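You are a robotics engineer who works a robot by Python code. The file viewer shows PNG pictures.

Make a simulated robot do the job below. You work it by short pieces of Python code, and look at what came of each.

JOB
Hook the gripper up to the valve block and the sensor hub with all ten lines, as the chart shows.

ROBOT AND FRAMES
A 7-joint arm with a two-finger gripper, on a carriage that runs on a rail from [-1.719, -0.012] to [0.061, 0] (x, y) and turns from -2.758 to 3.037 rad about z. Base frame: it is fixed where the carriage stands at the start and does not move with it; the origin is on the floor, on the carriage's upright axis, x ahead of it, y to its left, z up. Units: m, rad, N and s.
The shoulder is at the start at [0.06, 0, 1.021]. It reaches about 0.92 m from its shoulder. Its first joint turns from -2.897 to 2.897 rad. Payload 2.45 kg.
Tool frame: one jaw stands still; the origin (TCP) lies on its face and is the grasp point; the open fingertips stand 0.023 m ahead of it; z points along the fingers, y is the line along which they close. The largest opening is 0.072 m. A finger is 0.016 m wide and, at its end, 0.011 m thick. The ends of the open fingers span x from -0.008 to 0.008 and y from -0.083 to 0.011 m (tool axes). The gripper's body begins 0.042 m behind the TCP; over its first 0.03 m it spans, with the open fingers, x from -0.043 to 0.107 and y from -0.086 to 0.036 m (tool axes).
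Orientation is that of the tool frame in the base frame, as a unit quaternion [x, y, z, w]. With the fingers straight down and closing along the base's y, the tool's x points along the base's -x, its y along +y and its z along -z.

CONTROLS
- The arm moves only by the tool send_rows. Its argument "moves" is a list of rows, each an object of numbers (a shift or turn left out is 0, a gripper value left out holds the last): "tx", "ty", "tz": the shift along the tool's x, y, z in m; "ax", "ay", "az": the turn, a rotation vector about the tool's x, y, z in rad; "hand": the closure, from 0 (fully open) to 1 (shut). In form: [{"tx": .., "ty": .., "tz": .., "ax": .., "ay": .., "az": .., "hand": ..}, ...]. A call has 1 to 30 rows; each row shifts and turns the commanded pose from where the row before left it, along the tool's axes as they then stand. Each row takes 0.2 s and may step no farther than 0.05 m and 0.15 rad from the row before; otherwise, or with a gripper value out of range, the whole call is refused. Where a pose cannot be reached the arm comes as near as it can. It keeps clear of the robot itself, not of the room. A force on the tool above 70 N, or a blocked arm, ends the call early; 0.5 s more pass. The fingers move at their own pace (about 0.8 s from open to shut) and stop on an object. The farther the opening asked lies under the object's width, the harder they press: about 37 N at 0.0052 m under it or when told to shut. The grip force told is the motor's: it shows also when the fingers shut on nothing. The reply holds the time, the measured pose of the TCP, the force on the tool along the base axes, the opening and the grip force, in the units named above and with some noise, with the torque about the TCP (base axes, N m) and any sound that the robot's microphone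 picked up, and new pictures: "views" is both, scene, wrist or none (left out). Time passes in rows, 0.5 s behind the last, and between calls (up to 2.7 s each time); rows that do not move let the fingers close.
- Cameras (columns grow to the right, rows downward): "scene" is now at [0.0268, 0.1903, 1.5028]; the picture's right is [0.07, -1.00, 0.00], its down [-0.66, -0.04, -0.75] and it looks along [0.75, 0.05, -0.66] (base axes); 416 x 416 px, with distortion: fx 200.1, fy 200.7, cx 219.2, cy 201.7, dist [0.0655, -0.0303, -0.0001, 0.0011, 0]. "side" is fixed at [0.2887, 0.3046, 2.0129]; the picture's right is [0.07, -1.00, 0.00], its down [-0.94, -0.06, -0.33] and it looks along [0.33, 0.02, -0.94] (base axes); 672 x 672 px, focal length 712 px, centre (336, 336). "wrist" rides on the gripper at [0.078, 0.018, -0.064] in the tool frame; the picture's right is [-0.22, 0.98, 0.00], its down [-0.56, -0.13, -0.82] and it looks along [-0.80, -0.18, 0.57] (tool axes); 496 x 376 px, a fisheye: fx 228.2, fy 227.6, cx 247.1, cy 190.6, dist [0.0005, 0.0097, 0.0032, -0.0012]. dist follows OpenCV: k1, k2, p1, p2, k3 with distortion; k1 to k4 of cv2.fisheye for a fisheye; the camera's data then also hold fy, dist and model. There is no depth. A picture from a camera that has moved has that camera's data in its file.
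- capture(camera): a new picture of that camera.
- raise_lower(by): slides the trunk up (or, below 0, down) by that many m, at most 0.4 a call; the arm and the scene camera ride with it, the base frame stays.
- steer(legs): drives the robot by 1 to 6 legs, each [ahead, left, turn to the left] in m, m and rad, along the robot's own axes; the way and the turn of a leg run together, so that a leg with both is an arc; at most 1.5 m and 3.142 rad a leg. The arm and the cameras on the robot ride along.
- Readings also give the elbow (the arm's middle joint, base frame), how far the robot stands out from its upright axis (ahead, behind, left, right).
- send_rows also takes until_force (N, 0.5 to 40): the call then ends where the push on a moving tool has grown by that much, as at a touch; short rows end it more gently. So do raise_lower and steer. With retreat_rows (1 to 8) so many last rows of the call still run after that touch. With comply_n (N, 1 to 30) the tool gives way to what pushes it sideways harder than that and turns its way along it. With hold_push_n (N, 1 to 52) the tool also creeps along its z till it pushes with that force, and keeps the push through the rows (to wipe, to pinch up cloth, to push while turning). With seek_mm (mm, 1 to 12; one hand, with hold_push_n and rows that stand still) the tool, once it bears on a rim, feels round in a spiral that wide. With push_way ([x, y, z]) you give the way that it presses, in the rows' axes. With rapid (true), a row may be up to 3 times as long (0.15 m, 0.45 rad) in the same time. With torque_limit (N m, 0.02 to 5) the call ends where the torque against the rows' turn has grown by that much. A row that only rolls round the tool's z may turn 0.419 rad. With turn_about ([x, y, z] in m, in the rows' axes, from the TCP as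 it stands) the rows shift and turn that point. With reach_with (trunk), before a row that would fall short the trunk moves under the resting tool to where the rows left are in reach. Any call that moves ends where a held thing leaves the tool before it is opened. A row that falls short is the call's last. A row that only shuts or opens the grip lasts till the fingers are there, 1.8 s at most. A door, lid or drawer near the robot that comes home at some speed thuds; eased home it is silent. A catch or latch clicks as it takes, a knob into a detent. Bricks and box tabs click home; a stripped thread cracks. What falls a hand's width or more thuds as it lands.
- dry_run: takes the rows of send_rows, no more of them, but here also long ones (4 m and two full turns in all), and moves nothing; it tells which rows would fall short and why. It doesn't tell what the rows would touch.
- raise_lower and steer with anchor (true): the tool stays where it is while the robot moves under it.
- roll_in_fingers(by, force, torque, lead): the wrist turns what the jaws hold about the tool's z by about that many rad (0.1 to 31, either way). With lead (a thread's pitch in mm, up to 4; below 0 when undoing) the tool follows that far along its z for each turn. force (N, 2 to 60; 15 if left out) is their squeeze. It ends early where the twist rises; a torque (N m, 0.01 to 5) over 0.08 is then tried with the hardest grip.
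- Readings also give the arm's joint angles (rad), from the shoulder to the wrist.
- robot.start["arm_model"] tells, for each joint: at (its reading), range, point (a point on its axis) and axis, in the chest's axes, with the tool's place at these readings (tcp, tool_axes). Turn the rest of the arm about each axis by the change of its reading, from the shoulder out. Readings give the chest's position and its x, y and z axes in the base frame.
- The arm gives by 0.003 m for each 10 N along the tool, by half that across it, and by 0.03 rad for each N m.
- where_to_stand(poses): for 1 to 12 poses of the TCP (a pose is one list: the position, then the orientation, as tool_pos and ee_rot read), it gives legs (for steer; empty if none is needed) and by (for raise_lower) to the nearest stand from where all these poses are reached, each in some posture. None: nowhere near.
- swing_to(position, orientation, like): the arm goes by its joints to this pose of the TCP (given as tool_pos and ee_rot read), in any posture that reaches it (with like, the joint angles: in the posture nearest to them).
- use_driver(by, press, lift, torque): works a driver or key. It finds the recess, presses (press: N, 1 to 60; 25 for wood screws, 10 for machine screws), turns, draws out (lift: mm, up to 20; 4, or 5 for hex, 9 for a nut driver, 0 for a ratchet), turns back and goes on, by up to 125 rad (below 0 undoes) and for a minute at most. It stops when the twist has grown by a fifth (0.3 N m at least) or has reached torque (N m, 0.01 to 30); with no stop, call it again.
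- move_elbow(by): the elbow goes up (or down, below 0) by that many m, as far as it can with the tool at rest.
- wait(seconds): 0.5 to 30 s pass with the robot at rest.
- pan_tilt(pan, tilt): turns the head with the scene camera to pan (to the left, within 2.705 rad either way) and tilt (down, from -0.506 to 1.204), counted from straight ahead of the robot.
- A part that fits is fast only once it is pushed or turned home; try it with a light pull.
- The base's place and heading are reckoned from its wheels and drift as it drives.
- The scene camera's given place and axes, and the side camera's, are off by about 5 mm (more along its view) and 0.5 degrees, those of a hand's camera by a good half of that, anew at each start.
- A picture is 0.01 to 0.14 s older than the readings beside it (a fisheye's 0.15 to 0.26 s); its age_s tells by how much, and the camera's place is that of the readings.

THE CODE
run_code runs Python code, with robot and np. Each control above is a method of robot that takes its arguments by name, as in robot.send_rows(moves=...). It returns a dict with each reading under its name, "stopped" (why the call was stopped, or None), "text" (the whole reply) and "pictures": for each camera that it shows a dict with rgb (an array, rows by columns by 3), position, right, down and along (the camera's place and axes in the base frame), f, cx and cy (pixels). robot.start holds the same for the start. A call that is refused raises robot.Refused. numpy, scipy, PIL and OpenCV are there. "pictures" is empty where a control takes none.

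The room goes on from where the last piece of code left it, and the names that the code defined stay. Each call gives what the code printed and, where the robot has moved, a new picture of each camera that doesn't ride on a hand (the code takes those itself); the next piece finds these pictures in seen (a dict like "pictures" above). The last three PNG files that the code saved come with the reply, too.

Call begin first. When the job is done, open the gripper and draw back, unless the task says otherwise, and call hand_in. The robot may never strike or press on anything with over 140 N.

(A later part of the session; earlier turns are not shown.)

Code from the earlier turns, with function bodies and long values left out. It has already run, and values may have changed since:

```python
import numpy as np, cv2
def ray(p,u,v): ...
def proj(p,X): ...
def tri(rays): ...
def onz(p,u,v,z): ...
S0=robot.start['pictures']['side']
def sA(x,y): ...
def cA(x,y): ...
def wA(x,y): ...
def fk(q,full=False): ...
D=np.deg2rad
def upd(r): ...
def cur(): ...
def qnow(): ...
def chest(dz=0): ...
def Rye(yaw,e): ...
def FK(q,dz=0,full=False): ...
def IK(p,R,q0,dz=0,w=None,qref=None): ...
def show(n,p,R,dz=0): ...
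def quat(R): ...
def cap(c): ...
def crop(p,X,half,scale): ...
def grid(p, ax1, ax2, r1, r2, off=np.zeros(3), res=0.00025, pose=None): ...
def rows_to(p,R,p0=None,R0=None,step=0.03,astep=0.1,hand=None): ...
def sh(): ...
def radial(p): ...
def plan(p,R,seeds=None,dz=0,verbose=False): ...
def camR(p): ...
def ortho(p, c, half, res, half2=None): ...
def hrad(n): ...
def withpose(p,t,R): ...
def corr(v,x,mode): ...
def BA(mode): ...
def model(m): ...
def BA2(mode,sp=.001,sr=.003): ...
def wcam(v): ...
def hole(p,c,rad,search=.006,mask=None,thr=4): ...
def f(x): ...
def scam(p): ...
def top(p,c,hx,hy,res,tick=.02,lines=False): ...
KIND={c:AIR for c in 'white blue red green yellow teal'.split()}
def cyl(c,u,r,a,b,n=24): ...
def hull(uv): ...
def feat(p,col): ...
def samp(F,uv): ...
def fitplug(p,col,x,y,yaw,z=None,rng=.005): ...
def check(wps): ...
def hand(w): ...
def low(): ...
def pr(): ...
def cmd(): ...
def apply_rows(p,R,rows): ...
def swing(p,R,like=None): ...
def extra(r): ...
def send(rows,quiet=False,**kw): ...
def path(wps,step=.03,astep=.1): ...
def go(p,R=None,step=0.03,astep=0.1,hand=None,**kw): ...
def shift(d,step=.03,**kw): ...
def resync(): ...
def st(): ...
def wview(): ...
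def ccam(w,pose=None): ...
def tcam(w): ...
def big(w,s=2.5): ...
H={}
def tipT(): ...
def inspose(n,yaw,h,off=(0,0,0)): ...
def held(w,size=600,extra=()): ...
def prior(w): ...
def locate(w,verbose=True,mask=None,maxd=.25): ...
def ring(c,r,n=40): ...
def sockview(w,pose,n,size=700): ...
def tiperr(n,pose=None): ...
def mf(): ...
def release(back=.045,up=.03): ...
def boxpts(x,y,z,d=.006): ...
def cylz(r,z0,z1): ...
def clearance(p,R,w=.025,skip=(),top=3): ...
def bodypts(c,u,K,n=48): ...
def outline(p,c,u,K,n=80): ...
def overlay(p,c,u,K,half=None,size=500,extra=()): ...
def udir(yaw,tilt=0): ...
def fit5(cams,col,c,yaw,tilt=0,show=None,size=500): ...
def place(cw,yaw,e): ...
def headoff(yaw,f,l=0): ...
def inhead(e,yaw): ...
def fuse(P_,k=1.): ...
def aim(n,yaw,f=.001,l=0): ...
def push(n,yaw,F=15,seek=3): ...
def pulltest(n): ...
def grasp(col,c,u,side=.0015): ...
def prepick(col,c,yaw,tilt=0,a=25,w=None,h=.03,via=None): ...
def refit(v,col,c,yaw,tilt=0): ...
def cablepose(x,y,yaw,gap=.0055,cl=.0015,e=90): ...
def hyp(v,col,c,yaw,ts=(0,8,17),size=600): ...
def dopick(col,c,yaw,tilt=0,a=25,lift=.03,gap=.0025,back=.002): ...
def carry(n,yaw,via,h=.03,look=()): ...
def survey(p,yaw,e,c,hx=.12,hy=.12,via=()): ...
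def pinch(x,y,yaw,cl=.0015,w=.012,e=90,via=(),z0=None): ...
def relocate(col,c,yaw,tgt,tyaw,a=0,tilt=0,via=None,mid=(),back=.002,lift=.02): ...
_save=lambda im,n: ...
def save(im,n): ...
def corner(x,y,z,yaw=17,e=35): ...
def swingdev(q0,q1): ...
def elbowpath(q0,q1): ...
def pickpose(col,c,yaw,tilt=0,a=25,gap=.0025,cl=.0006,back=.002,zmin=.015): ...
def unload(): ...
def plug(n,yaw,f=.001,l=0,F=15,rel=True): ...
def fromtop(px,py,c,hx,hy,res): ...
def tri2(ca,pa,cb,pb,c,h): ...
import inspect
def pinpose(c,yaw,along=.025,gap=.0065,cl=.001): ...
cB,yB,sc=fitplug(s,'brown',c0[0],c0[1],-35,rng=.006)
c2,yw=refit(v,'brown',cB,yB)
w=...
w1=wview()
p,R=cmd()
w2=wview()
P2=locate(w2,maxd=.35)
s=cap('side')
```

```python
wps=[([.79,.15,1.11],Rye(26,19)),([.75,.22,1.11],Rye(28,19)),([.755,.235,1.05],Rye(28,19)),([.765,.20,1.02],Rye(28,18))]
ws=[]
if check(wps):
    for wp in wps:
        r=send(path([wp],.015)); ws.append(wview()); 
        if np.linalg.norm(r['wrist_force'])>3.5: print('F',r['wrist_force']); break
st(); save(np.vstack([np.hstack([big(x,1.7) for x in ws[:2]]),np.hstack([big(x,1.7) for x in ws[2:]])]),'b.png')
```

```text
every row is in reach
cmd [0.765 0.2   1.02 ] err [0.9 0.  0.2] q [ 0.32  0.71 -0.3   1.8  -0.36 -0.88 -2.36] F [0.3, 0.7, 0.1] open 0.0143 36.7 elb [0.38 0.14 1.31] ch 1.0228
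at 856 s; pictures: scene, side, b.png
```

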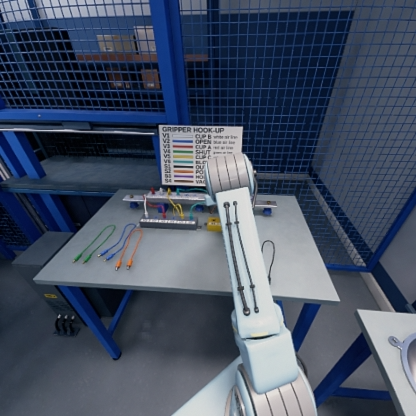

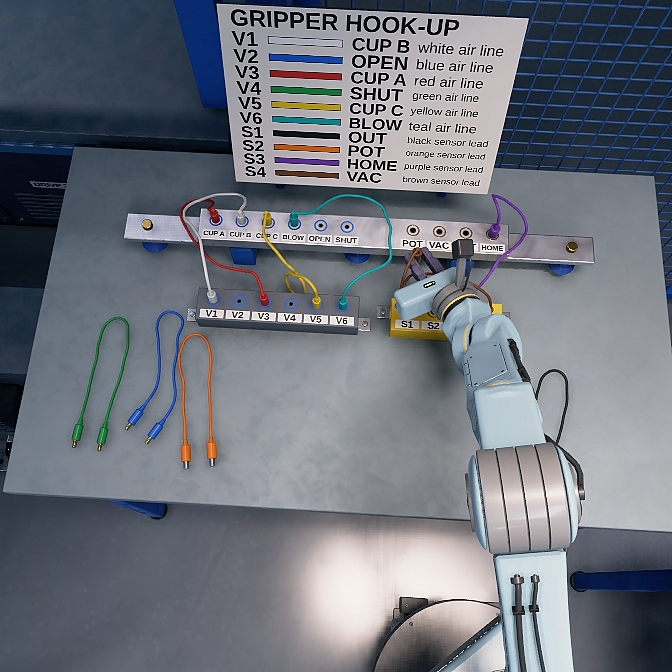

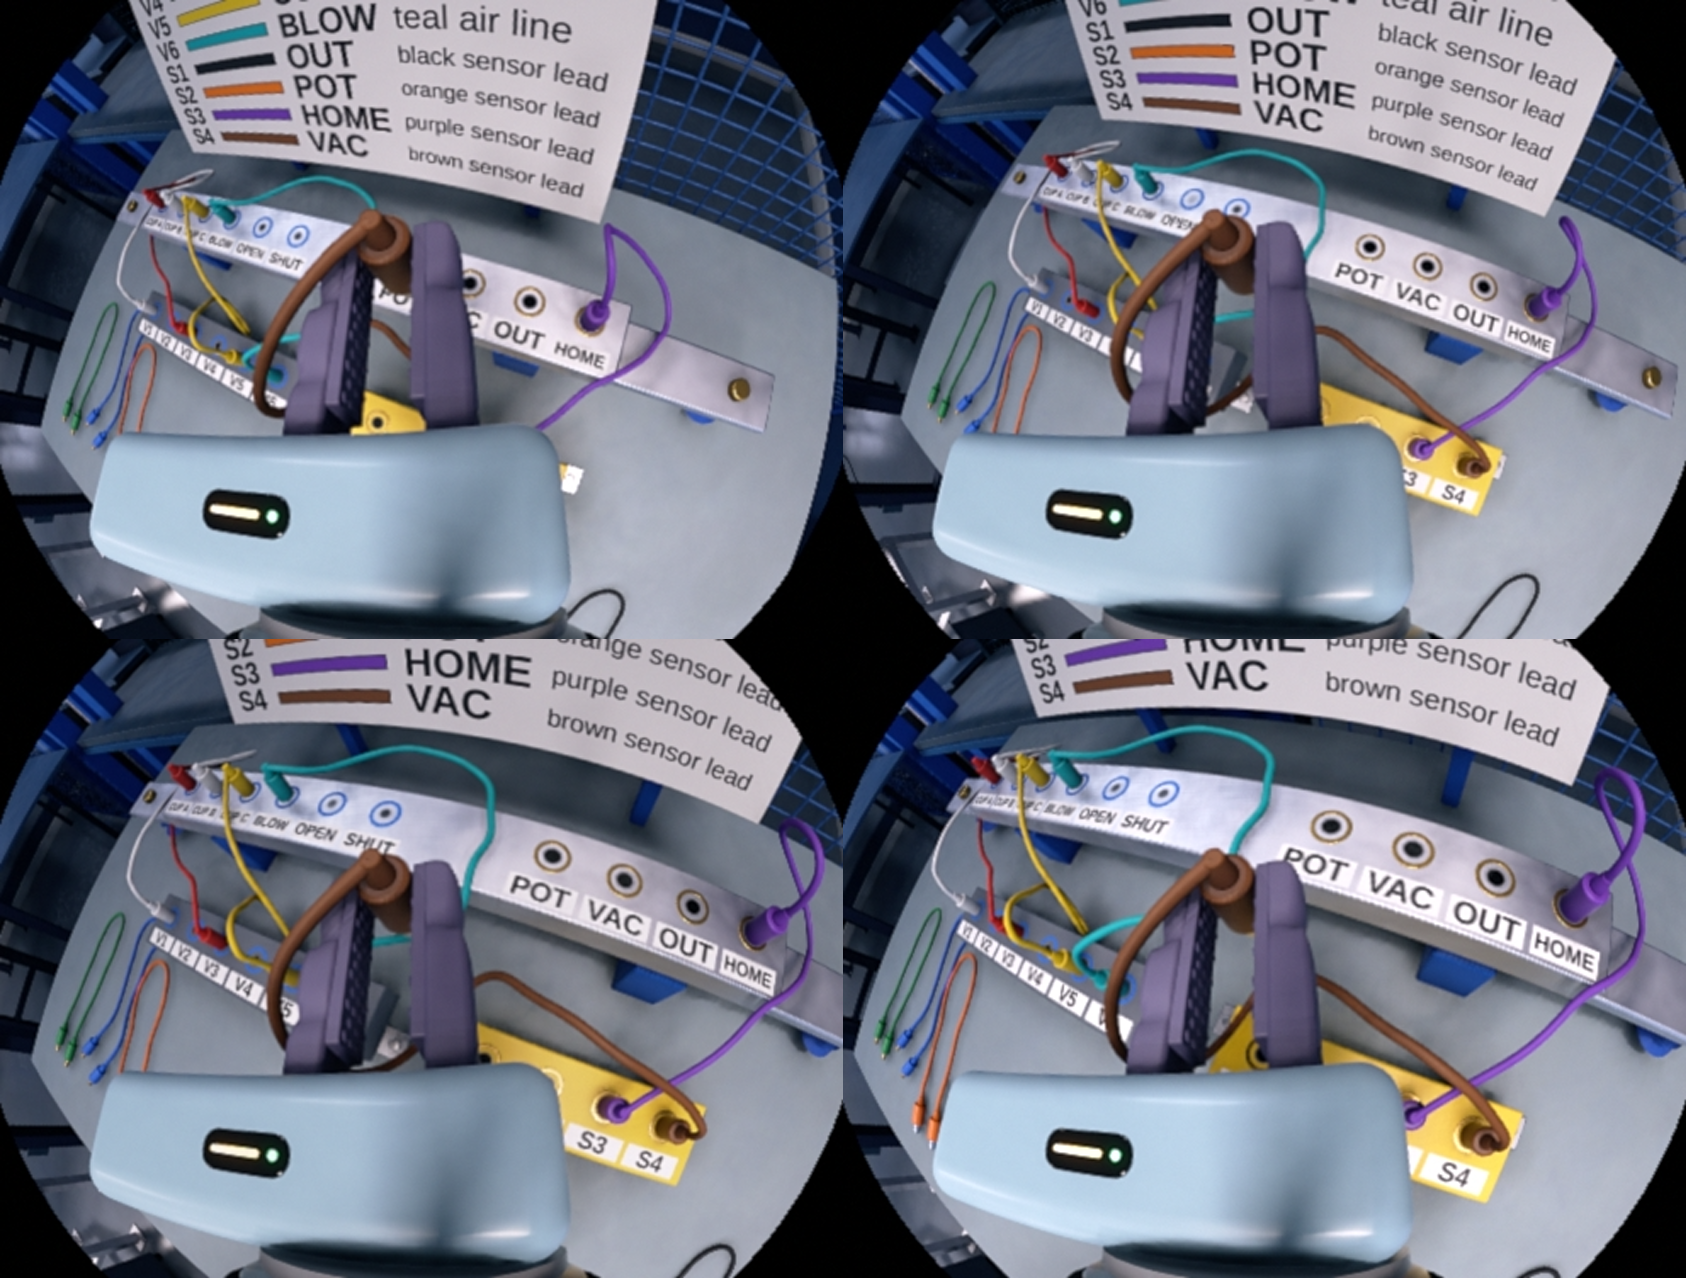

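```python
w=carry('VAC',26,[([.80,.165,1.005],Rye(26,18))],h=.018,look=(0,))
```

```text
clear [(6.1, 'fix', 'bar'), (6.1, 'mov', 'bar'), (13.1, 'housing', 'bar')]
every row is in reach
cmd [0.8412 0.1574 1.0008] err [0.2 0.5 1.6] q [ 0.43  0.87 -0.3   1.52 -0.52 -0.8  -2.22] F [0.7, -0.8, 0.1] open 0.0143 36.8 elb [0.43 0.11 1.26] ch 1.0228
locate ['OPEN', 'SHUT', 'OUT'] [0.05 0.05 0.01] true-cmd [-0.6  0.8  1.5] [5.  1.7 0.1]
[-0.2  1.1 19.6]
at 859 s; pictures: scene, side, b.png
```

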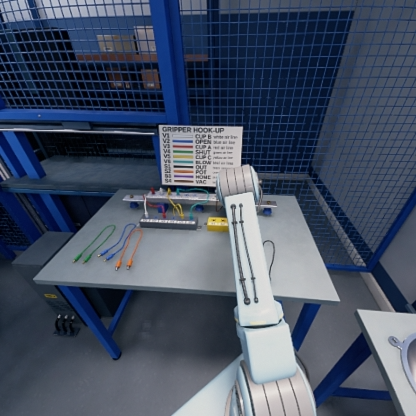

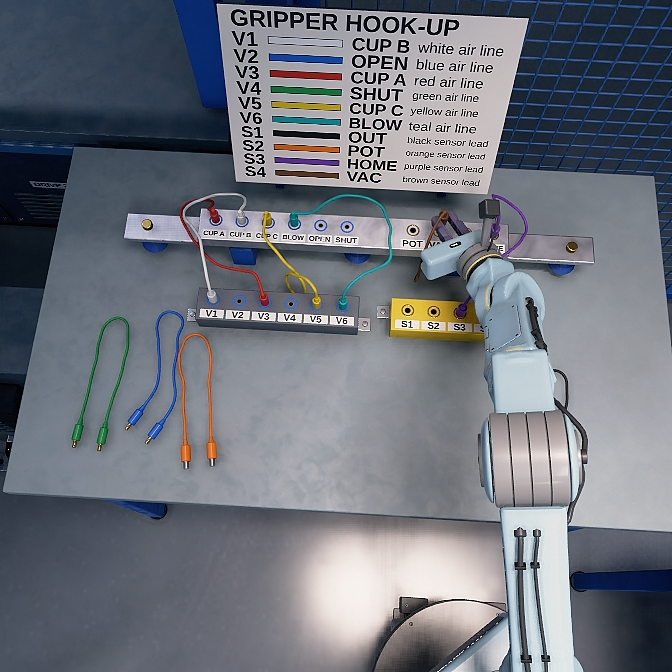

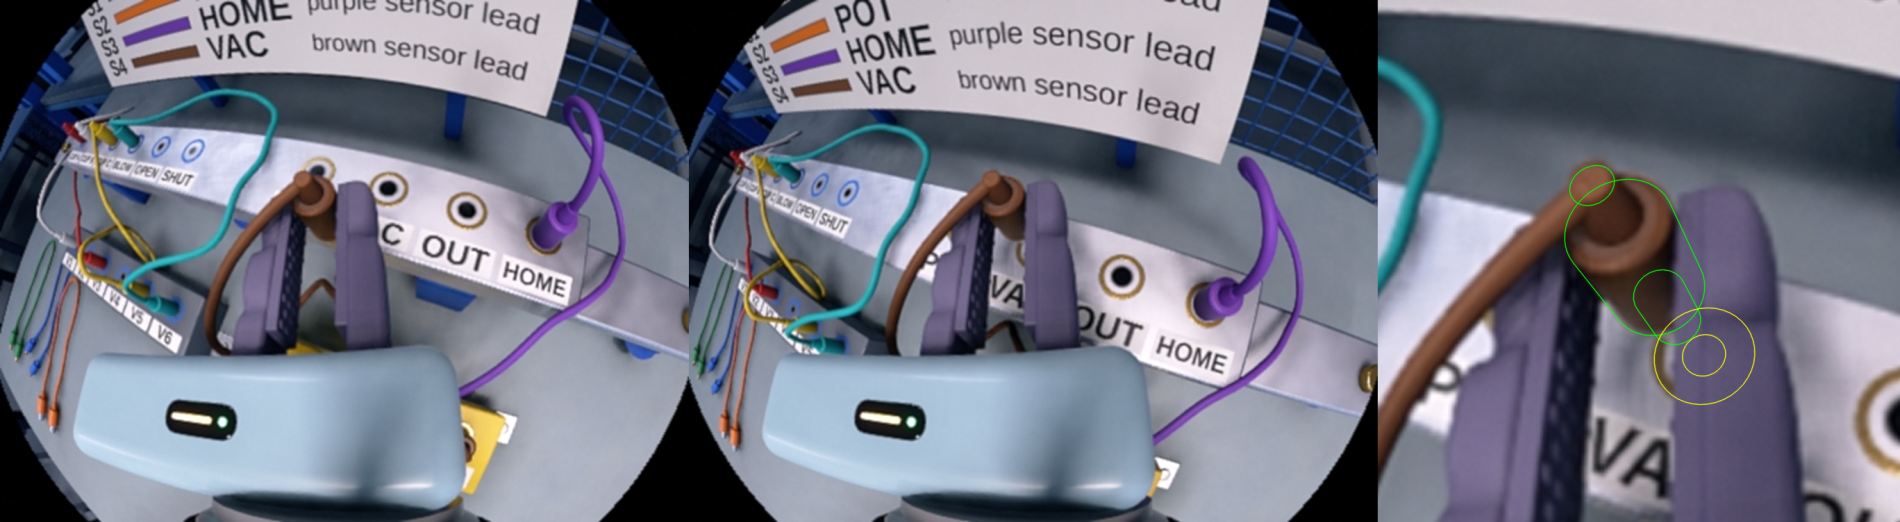

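```python
ok=plug('VAC',26,f=.0004); print(ok)
w=wview(); save(big(w,2),'b.png')
```

```text
locate ['OPEN', 'SHUT', 'OUT'] [0.05 0.05 0.  ] true-cmd [-0.5 -0.4 -0. ] [5.  1.4 0.4]
locate ['OPEN', 'SHUT', 'OUT'] [0.05 0.06 0.  ] true-cmd [ 0.9 -0.4 -0.6] [-3.4  0.7  0.4]
touch [ 0.5 -0.  -2.2] [-0.5, 0.1, -0.1] stopped in row 8: the force on the tool 
  > the tool went since the first touch: [-0.0007, -0.0008, -0.0069] | heard: snap | stopped in row 10: it sank and bears again, or is held from two sides; the commanded pose is now the measured one
seated [  0.2   0.1 -12.9] [  0.   -0.4 -13. ] snap True
cmd [0.8403 0.1562 0.969 ] err [0. 0. 0.] q [ 0.44  0.93 -0.3   1.53 -0.38 -0.92 -2.27] F [-1.7, -0.9, 2.1] open 0.0143 37.1 elb [0.44 0.11 1.24] ch 1.0235
pull [-2.26 -0.6   2.82] -> [-1.05 -0.12 -5.8 ] after 3 mm; tip z -13.0 -13.0 HOLDS
cmd [0.8027 0.1343 1.0126] err [-0.3  0.9 -0.4] q [ 0.44  0.79 -0.32  1.7  -0.42 -0.96 -2.26] F [1.2, 0.6, -0.8] open 0.0225 0.0 elb [0.41 0.1  1.28] ch 1.0235
True
at 878 s; pictures: scene, side, a.png, b.png
```

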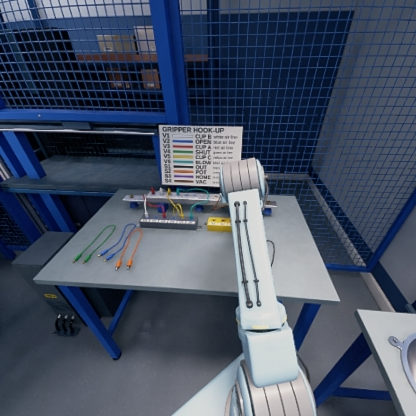

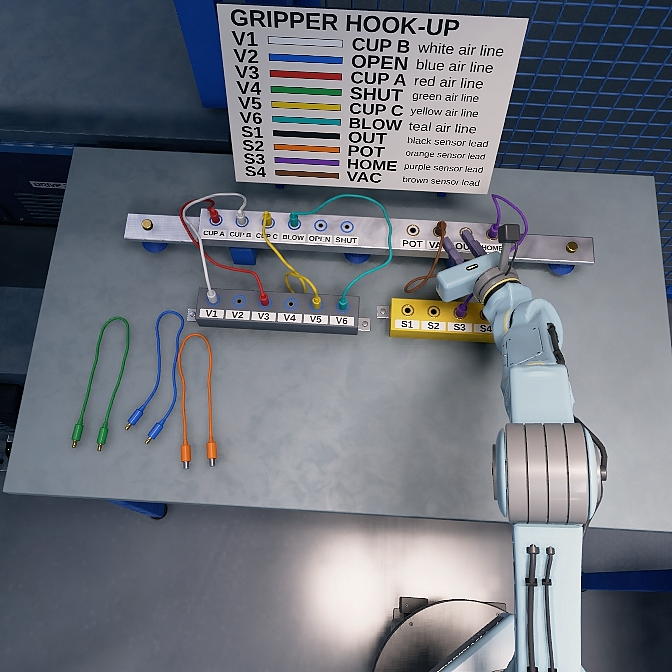

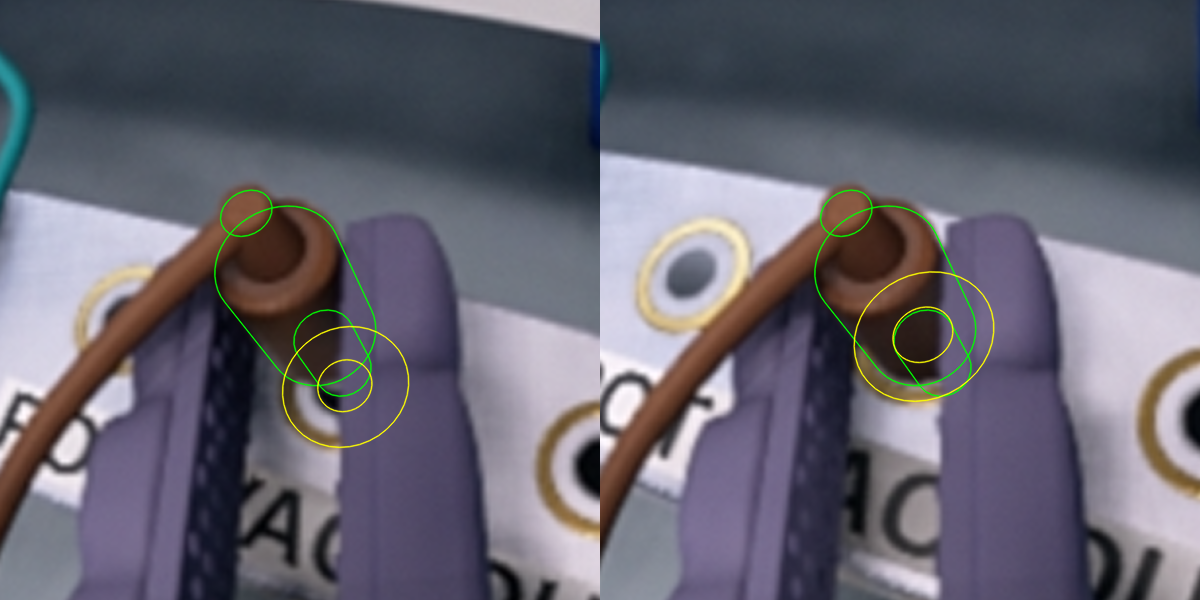

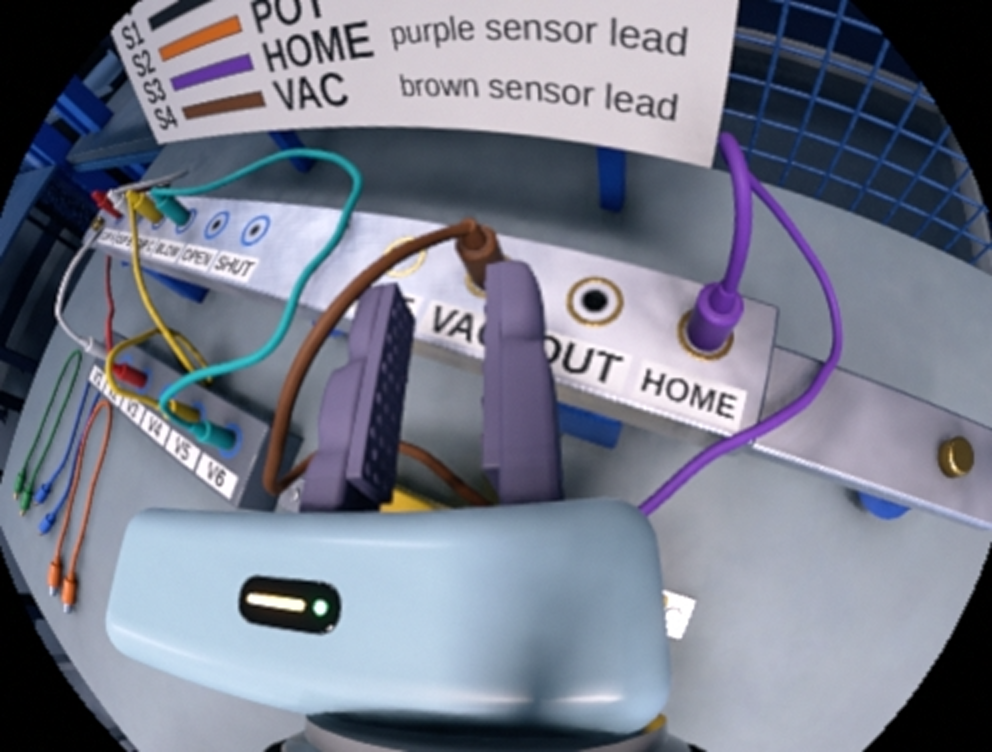

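```python
s=scam(seen['side']); s0=scam(S0)
bl=[]
for u,v_ in [(519,484),(544,492)]:
    c0=onz(s0,u,v_,.858); f=fitplug(s0,'black',c0[0],c0[1],-12,rng=.004); print(f); bl.append(f)
cK,yK,_=bl[0]
go([.70,.09,1.10],Rye(22,35))
v=prepick('black',cK,yK,a=24,via=[([.56,.04,1.08],Rye(5,80)),([.48,.015,.99],Rye(-8,108))])
c2,yw=refit(v,'black',cK,yK)
save(np.hstack([big(v,2),overlay(ccam(v),c2,udir(yw),KIND['black'],size=752)]),'b.png')
```

```text
(array([0.4602, 0.0253, 0.858 ]), np.float64(-14.573086170128821), np.float64(0.37153929732498414))
(array([ 0.4494, -0.0151,  0.858 ]), np.float64(-14.203643024754733), np.float64(0.3679388953751787))
clear [(39.0, 'cam', 'table'), (55.3, 'housing', 'table'), (76.9, 'motor', 'table')]
every row is in reach
cmd [0.4668 0.0127 0.9049] err [1.1 0.2 0.5] q [ 0.22  0.73 -0.77  2.09 -2.24 -1.22 -0.1 ] F [0.2, -0.7, -0.2] open 0.0243 0.0 elb [0.37 0.15 1.31] ch 1.0235
refit [-0.9  0.2  0. ] -14.0 0.283
at 884 s; pictures: scene, side, b.png
```

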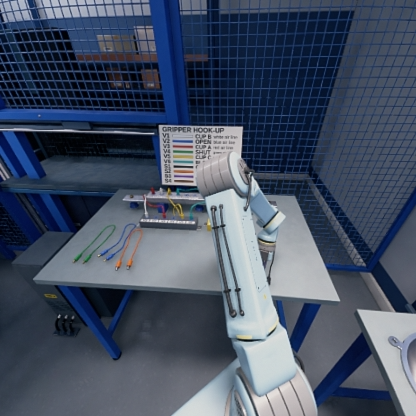

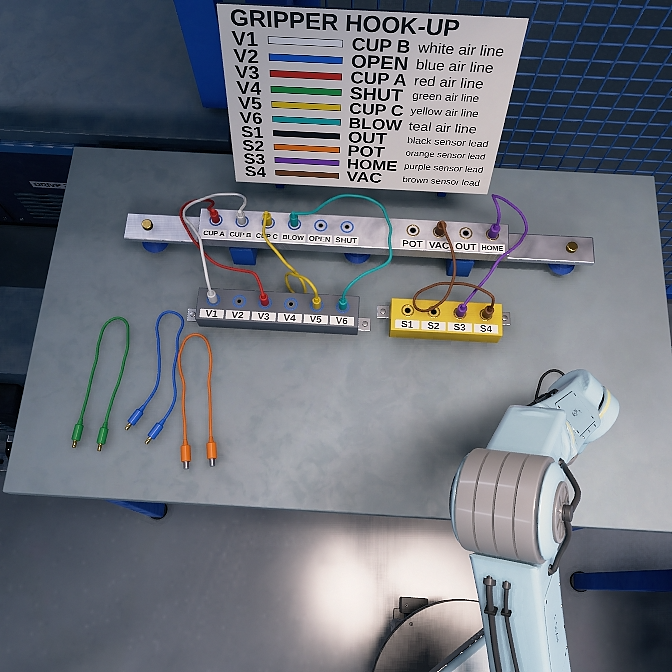

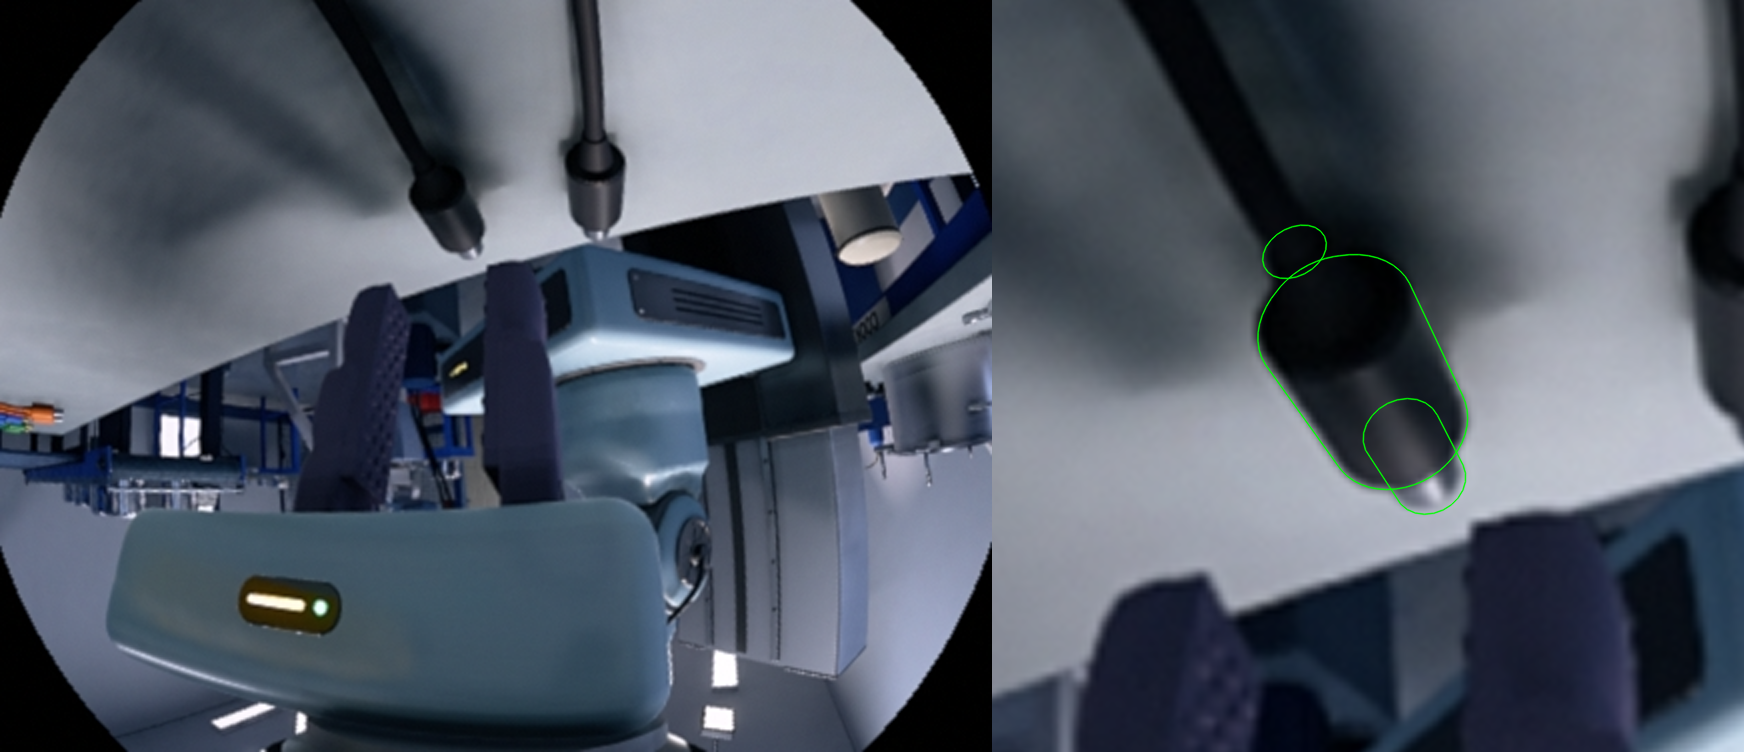

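```python
cK2,yK2=(c2+cK)/2,(yw+yK)/2
wps=[([.50,.04,1.0],Rye(0,100)),([.58,.15,1.03],Rye(18,55)),([.655,.20,.97],Rye(15,28))]
if check(wps):
    send(path(wps)); w1=wview(); P1=locate(w1,maxd=.35); st()
    s=cap('side')
    save(np.hstack([big(w1,2),cv2.resize(s['rgb'][190:360,360:530],(752,752),interpolation=cv2.INTER_CUBIC)]),'b.png')
```

```text
every row is in reach
locate ['V4', 'S1', 'S2'] [0.04 0.09 0.06] true-cmd [-0.2 -0.2 -2. ] [ 5.  -2.8  0. ]
cmd [0.655 0.2   0.97 ] err [ 0.1  0.1 -1.7] q [-0.14  0.71 -0.69  2.17 -0.06 -0.88 -2.31] F [-0.2, 0.0, -0.5] open 0.0243 0.1 elb [0.31 0.23 1.31] ch 1.0233
at 890 s; pictures: scene, side, b.png
```

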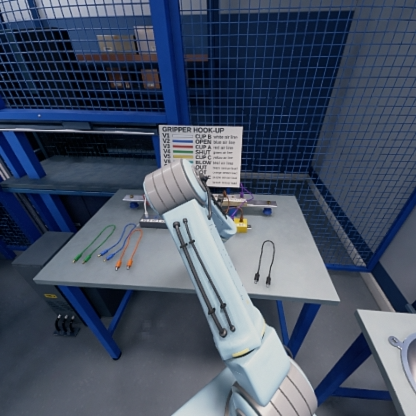

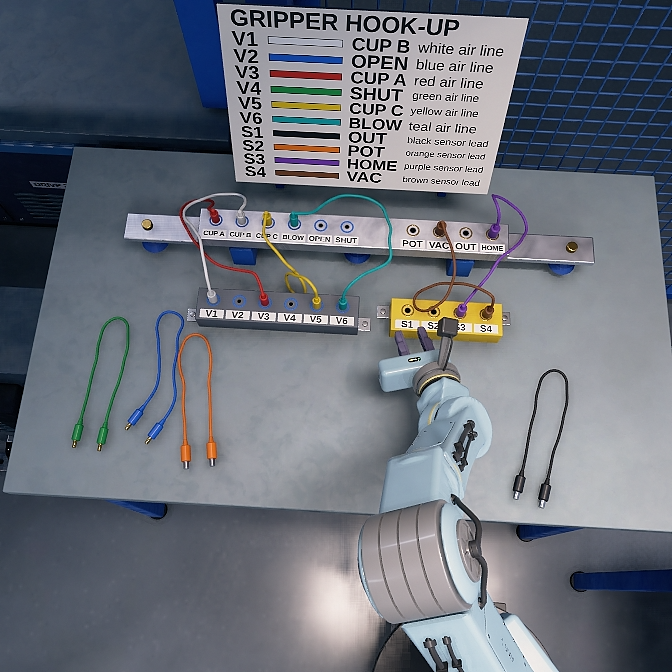

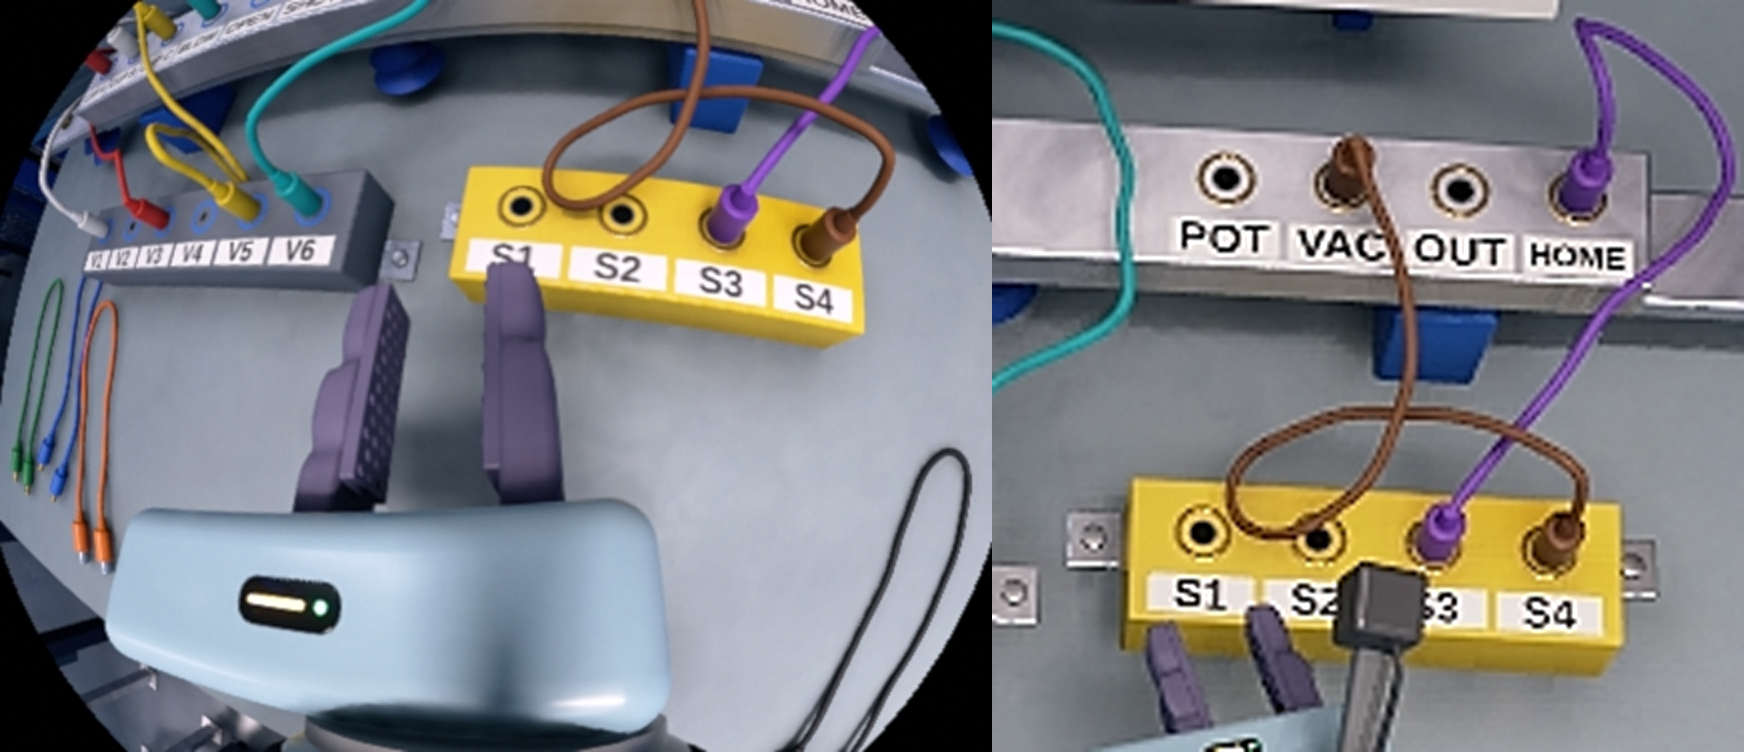

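```python
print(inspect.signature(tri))
cw=ccam(w1,P1); sc_=scam(s)
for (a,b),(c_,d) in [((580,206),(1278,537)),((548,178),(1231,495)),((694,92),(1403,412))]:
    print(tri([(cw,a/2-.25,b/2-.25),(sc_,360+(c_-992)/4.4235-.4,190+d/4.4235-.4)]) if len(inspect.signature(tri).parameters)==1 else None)
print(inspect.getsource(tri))
```

```text
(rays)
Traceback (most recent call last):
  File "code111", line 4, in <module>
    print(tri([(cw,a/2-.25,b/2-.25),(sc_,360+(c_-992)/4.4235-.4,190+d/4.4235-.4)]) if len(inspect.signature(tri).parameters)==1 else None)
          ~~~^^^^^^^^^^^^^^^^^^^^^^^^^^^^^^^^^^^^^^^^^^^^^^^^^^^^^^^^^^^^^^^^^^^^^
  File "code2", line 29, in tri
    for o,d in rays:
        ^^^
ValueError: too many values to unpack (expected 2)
at 890 s; pictures: none, as the robot has not moved
```

```python
def tri2(c1,u1,c2,u2):
    rs=[]
    for c,u in ((c1,u1),(c2,u2)):
        r=ray(c,u[0],u[1])
        rs.append(r if isinstance(r,tuple) else (np.array(c['position']),r))
    return tri(rs)
for (a,b),(c_,d) in [((580,206),(1278,537)),((548,178),(1231,495)),((694,92),(1403,412))]:
    print(tri2(cw,(a/2-.25,b/2-.25),sc_,(360+(c_-992)/4.4235-.4,190+d/4.4235-.4)))
```

```text
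(array([0.7268, 0.1888, 0.9068]), [np.float64(9.748401662278555e-05), np.float64(9.748401662300667e-05)])
(array([0.7494, 0.2055, 0.8898]), [np.float64(0.00030720757374343757), np.float64(0.0003072075737434156)])
(array([0.7694, 0.1472, 0.9333]), [np.float64(0.0008637388407734117), np.float64(0.0008637388407733454)])
at 890 s; pictures: none, as the robot has not moved
```

```python
def tip(x,y,z,yaw,e):
    R=Rye(yaw,e); return np.array([x,y,z])-R@np.array([0,0,.023]),R
wps=[tip(.705,.190,.925,4,33),tip(.712,.190,.909,4,33),tip(.728,.190,.907,4,33),tip(.742,.191,.901,4,33),tip(.765,.193,.900,4,33),tip(.787,.195,.899,4,35)]
for wp in wps: print(clearance(*wp,w=0))
if check(wps):
    send([{'hand':hand(.001)}]); send(path(wps[:1])); ws=[]
    for i,wp in enumerate(wps[1:]):
        r=send(path([wp],.004),until_force=4); ws.append(wview())
        if r['stopped']: break
    st(); save(np.hstack([big(x,1.3) for x in ws[-3:]]),'b.png')
```

```text
[(28.3, 'fix', 'hub'), (28.3, 'mov', 'hub'), (48.0, 'fix', 'S3')]
[(12.3, 'fix', 'hub'), (12.3, 'mov', 'hub'), (45.3, 'fix', 'S3')]
[(10.3, 'fix', 'hub'), (10.3, 'mov', 'hub'), (42.5, 'fix', 'S3')]
[(4.3, 'fix', 'hub'), (4.3, 'mov', 'hub'), (35.7, 'housing', 'hub')]
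[(5.0, 'mov', 'hub'), (5.6, 'fix', 'hub'), (18.9, 'motor', 'hub')]
[(14.5, 'motor', 'hub'), (16.7, 'mov', 'hub'), (17.2, 'fix', 'hub')]
every row is in reach
cmd [0.7682 0.1937 0.9122] err [-0.1  0.3  1.3] q [ 0.02  0.93 -0.59  1.73 -0.16 -0.44 -2.28] F [-0.2, -0.2, 0.5] open 0.0 28.3 elb [0.39 0.23 1.24] ch 1.0237
at 901 s; pictures: scene, side, b.png
```

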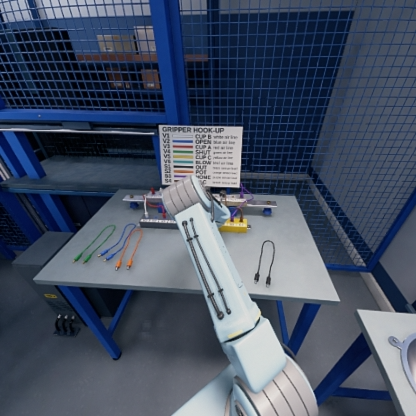

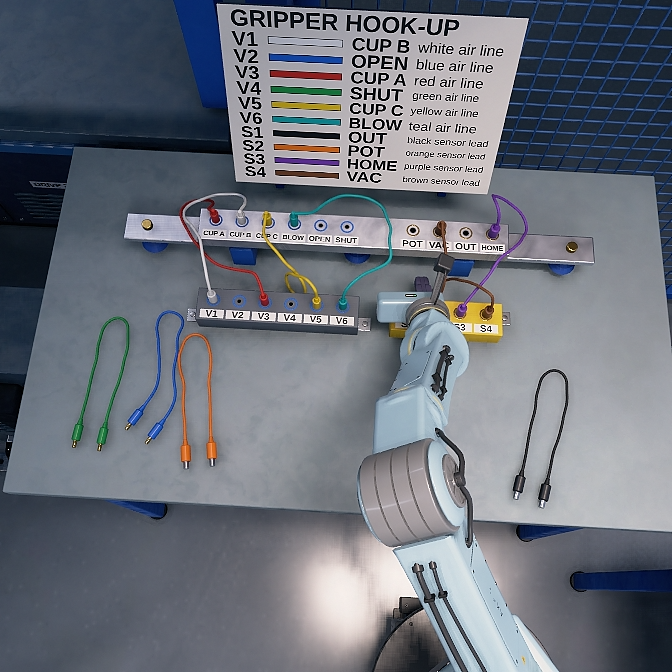

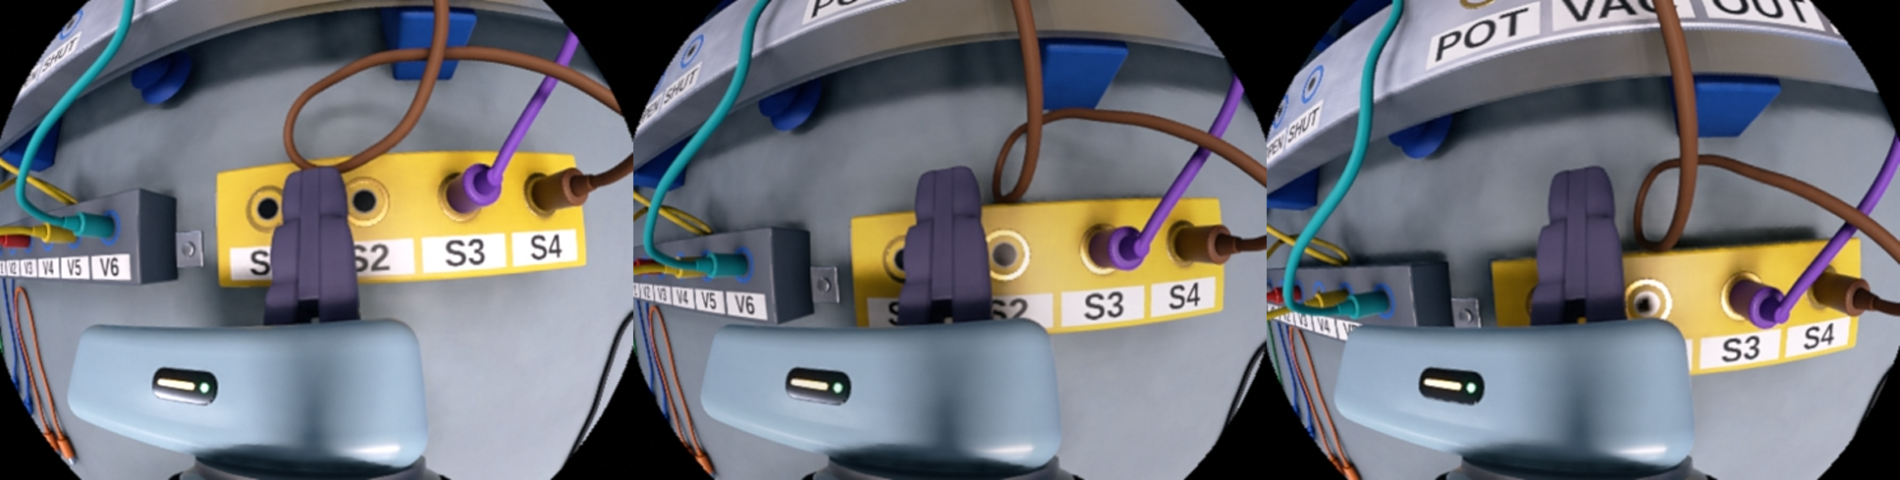

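```python
send(path([tip(.74,.195,.93,4,35),([.64,.18,1.0],Rye(8,45))],.015))
v=prepick('black',cK2,yK2,a=24,via=[([.54,.07,1.04],Rye(0,85)),([.48,.015,.98],Rye(-10,110))])
c2,yw=refit(v,'black',cK2,yK2)
if np.linalg.norm(c2-cK2)<.003:
    dopick('black',(c2+cK2)/2,(yw+yK2)/2,a=24)
```

```text
clear [(39.0, 'cam', 'table'), (55.3, 'housing', 'table'), (76.9, 'motor', 'table')]
every row is in reach
cmd [0.4664 0.0129 0.9049] err [ 0.4 -0.4  2.4] q [ 1.39  0.74  0.82  2.09 -0.78  1.16 -2.77] F [0.2, 0.1, -0.1] open 0.0239 0.1 elb [ 0.34 -0.13  1.3 ] ch 1.0229
refit [-0.2 -0.3  0. ] -14.0 0.253
cmd [0.4663 0.0127 0.8749] err [-0.1  0.1  1.8] q [ 1.36  0.8   0.77  2.1  -0.81  1.09 -2.72] F [0.9, -0.5, -0.8] open 0.0239 0.1 elb [ 0.37 -0.13  1.28] ch 1.0229
open 0.0142 37.0 [-0.7, 0.0, 0.1]
held [-0.0018 -0.008   0.0193] 24.0
at 915 s; pictures: scene, side, a.png
```

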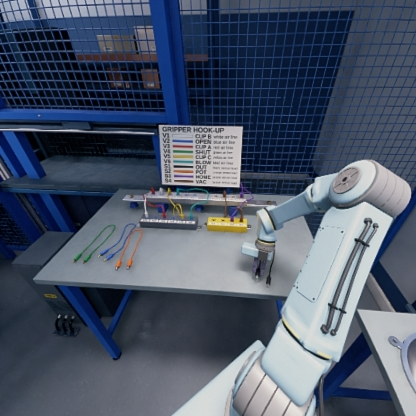

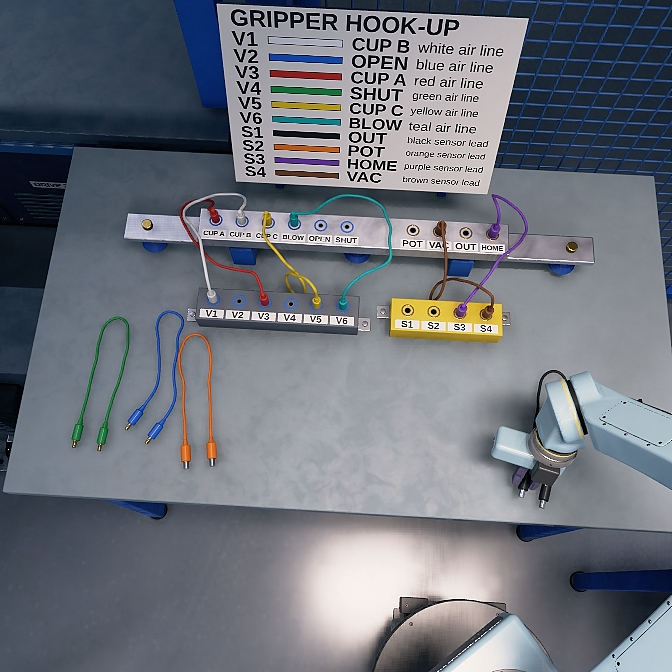

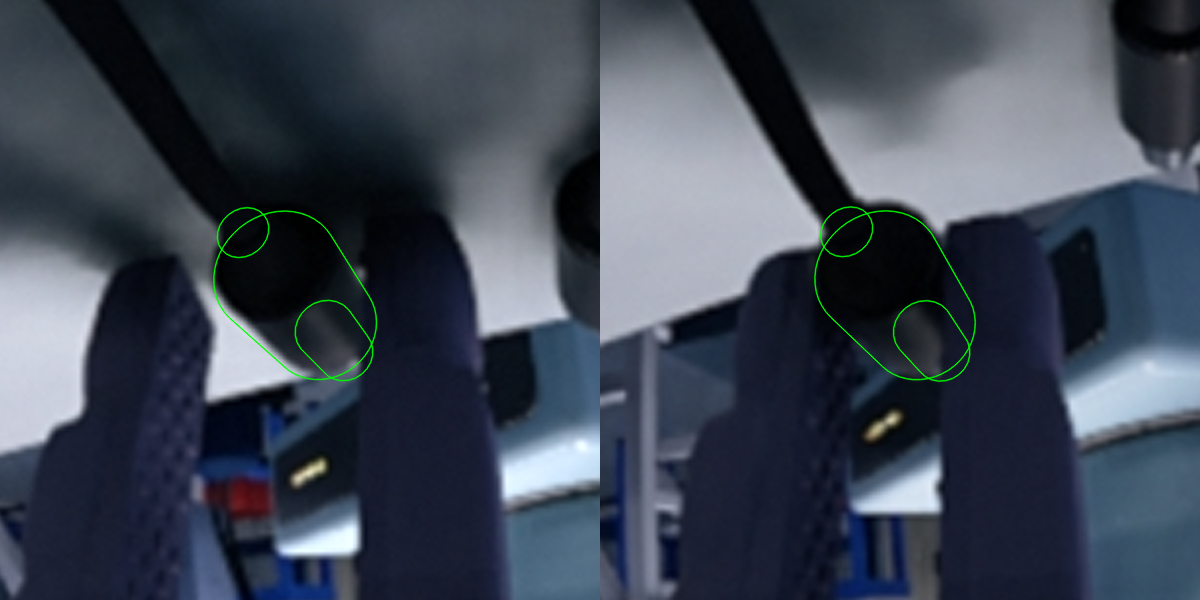

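```python
H['c'][2]+=.0008
w=carry('S1',14,[([.50,.05,.95],Rye(-5,98)),([.57,.14,.97],Rye(8,60)),([.66,.20,.975],Rye(14,30))],h=.025,look=(1,2))
save(held(w,700),'a.png')
```

```text
clear [(6.2, 'fix', 'hub'), (6.2, 'mov', 'hub'), (28.0, 'housing', 'hub')]
every row is in reach
  > out of reach, approached as far as the arm can: row 2 (row 2: joint 5 at its end (1 is at the shoulder); short by 0.015 m and 0.017 rad)
  off by [-42.9748  -2.6868  19.6656] 0.08036866237855052
cmd [0.7185 0.2038 0.9498] err [-43.   -2.7  19.7] q [ 1.19  1.02  1.17  2.1  -2.86  1.12 -1.48] F [-0.3, -0.7, 0.4] open 0.0142 37.1 elb [ 0.43 -0.1   1.22] ch 1.0232
locate ['V4', 'S2'] [0.03 0.02] true-cmd [-43.2  -3.1  19.3] [-17.6  77.2  -1.3]
[-45.5   7.5  43.1]
at 924 s; pictures: scene, side, b.png, a.png
```

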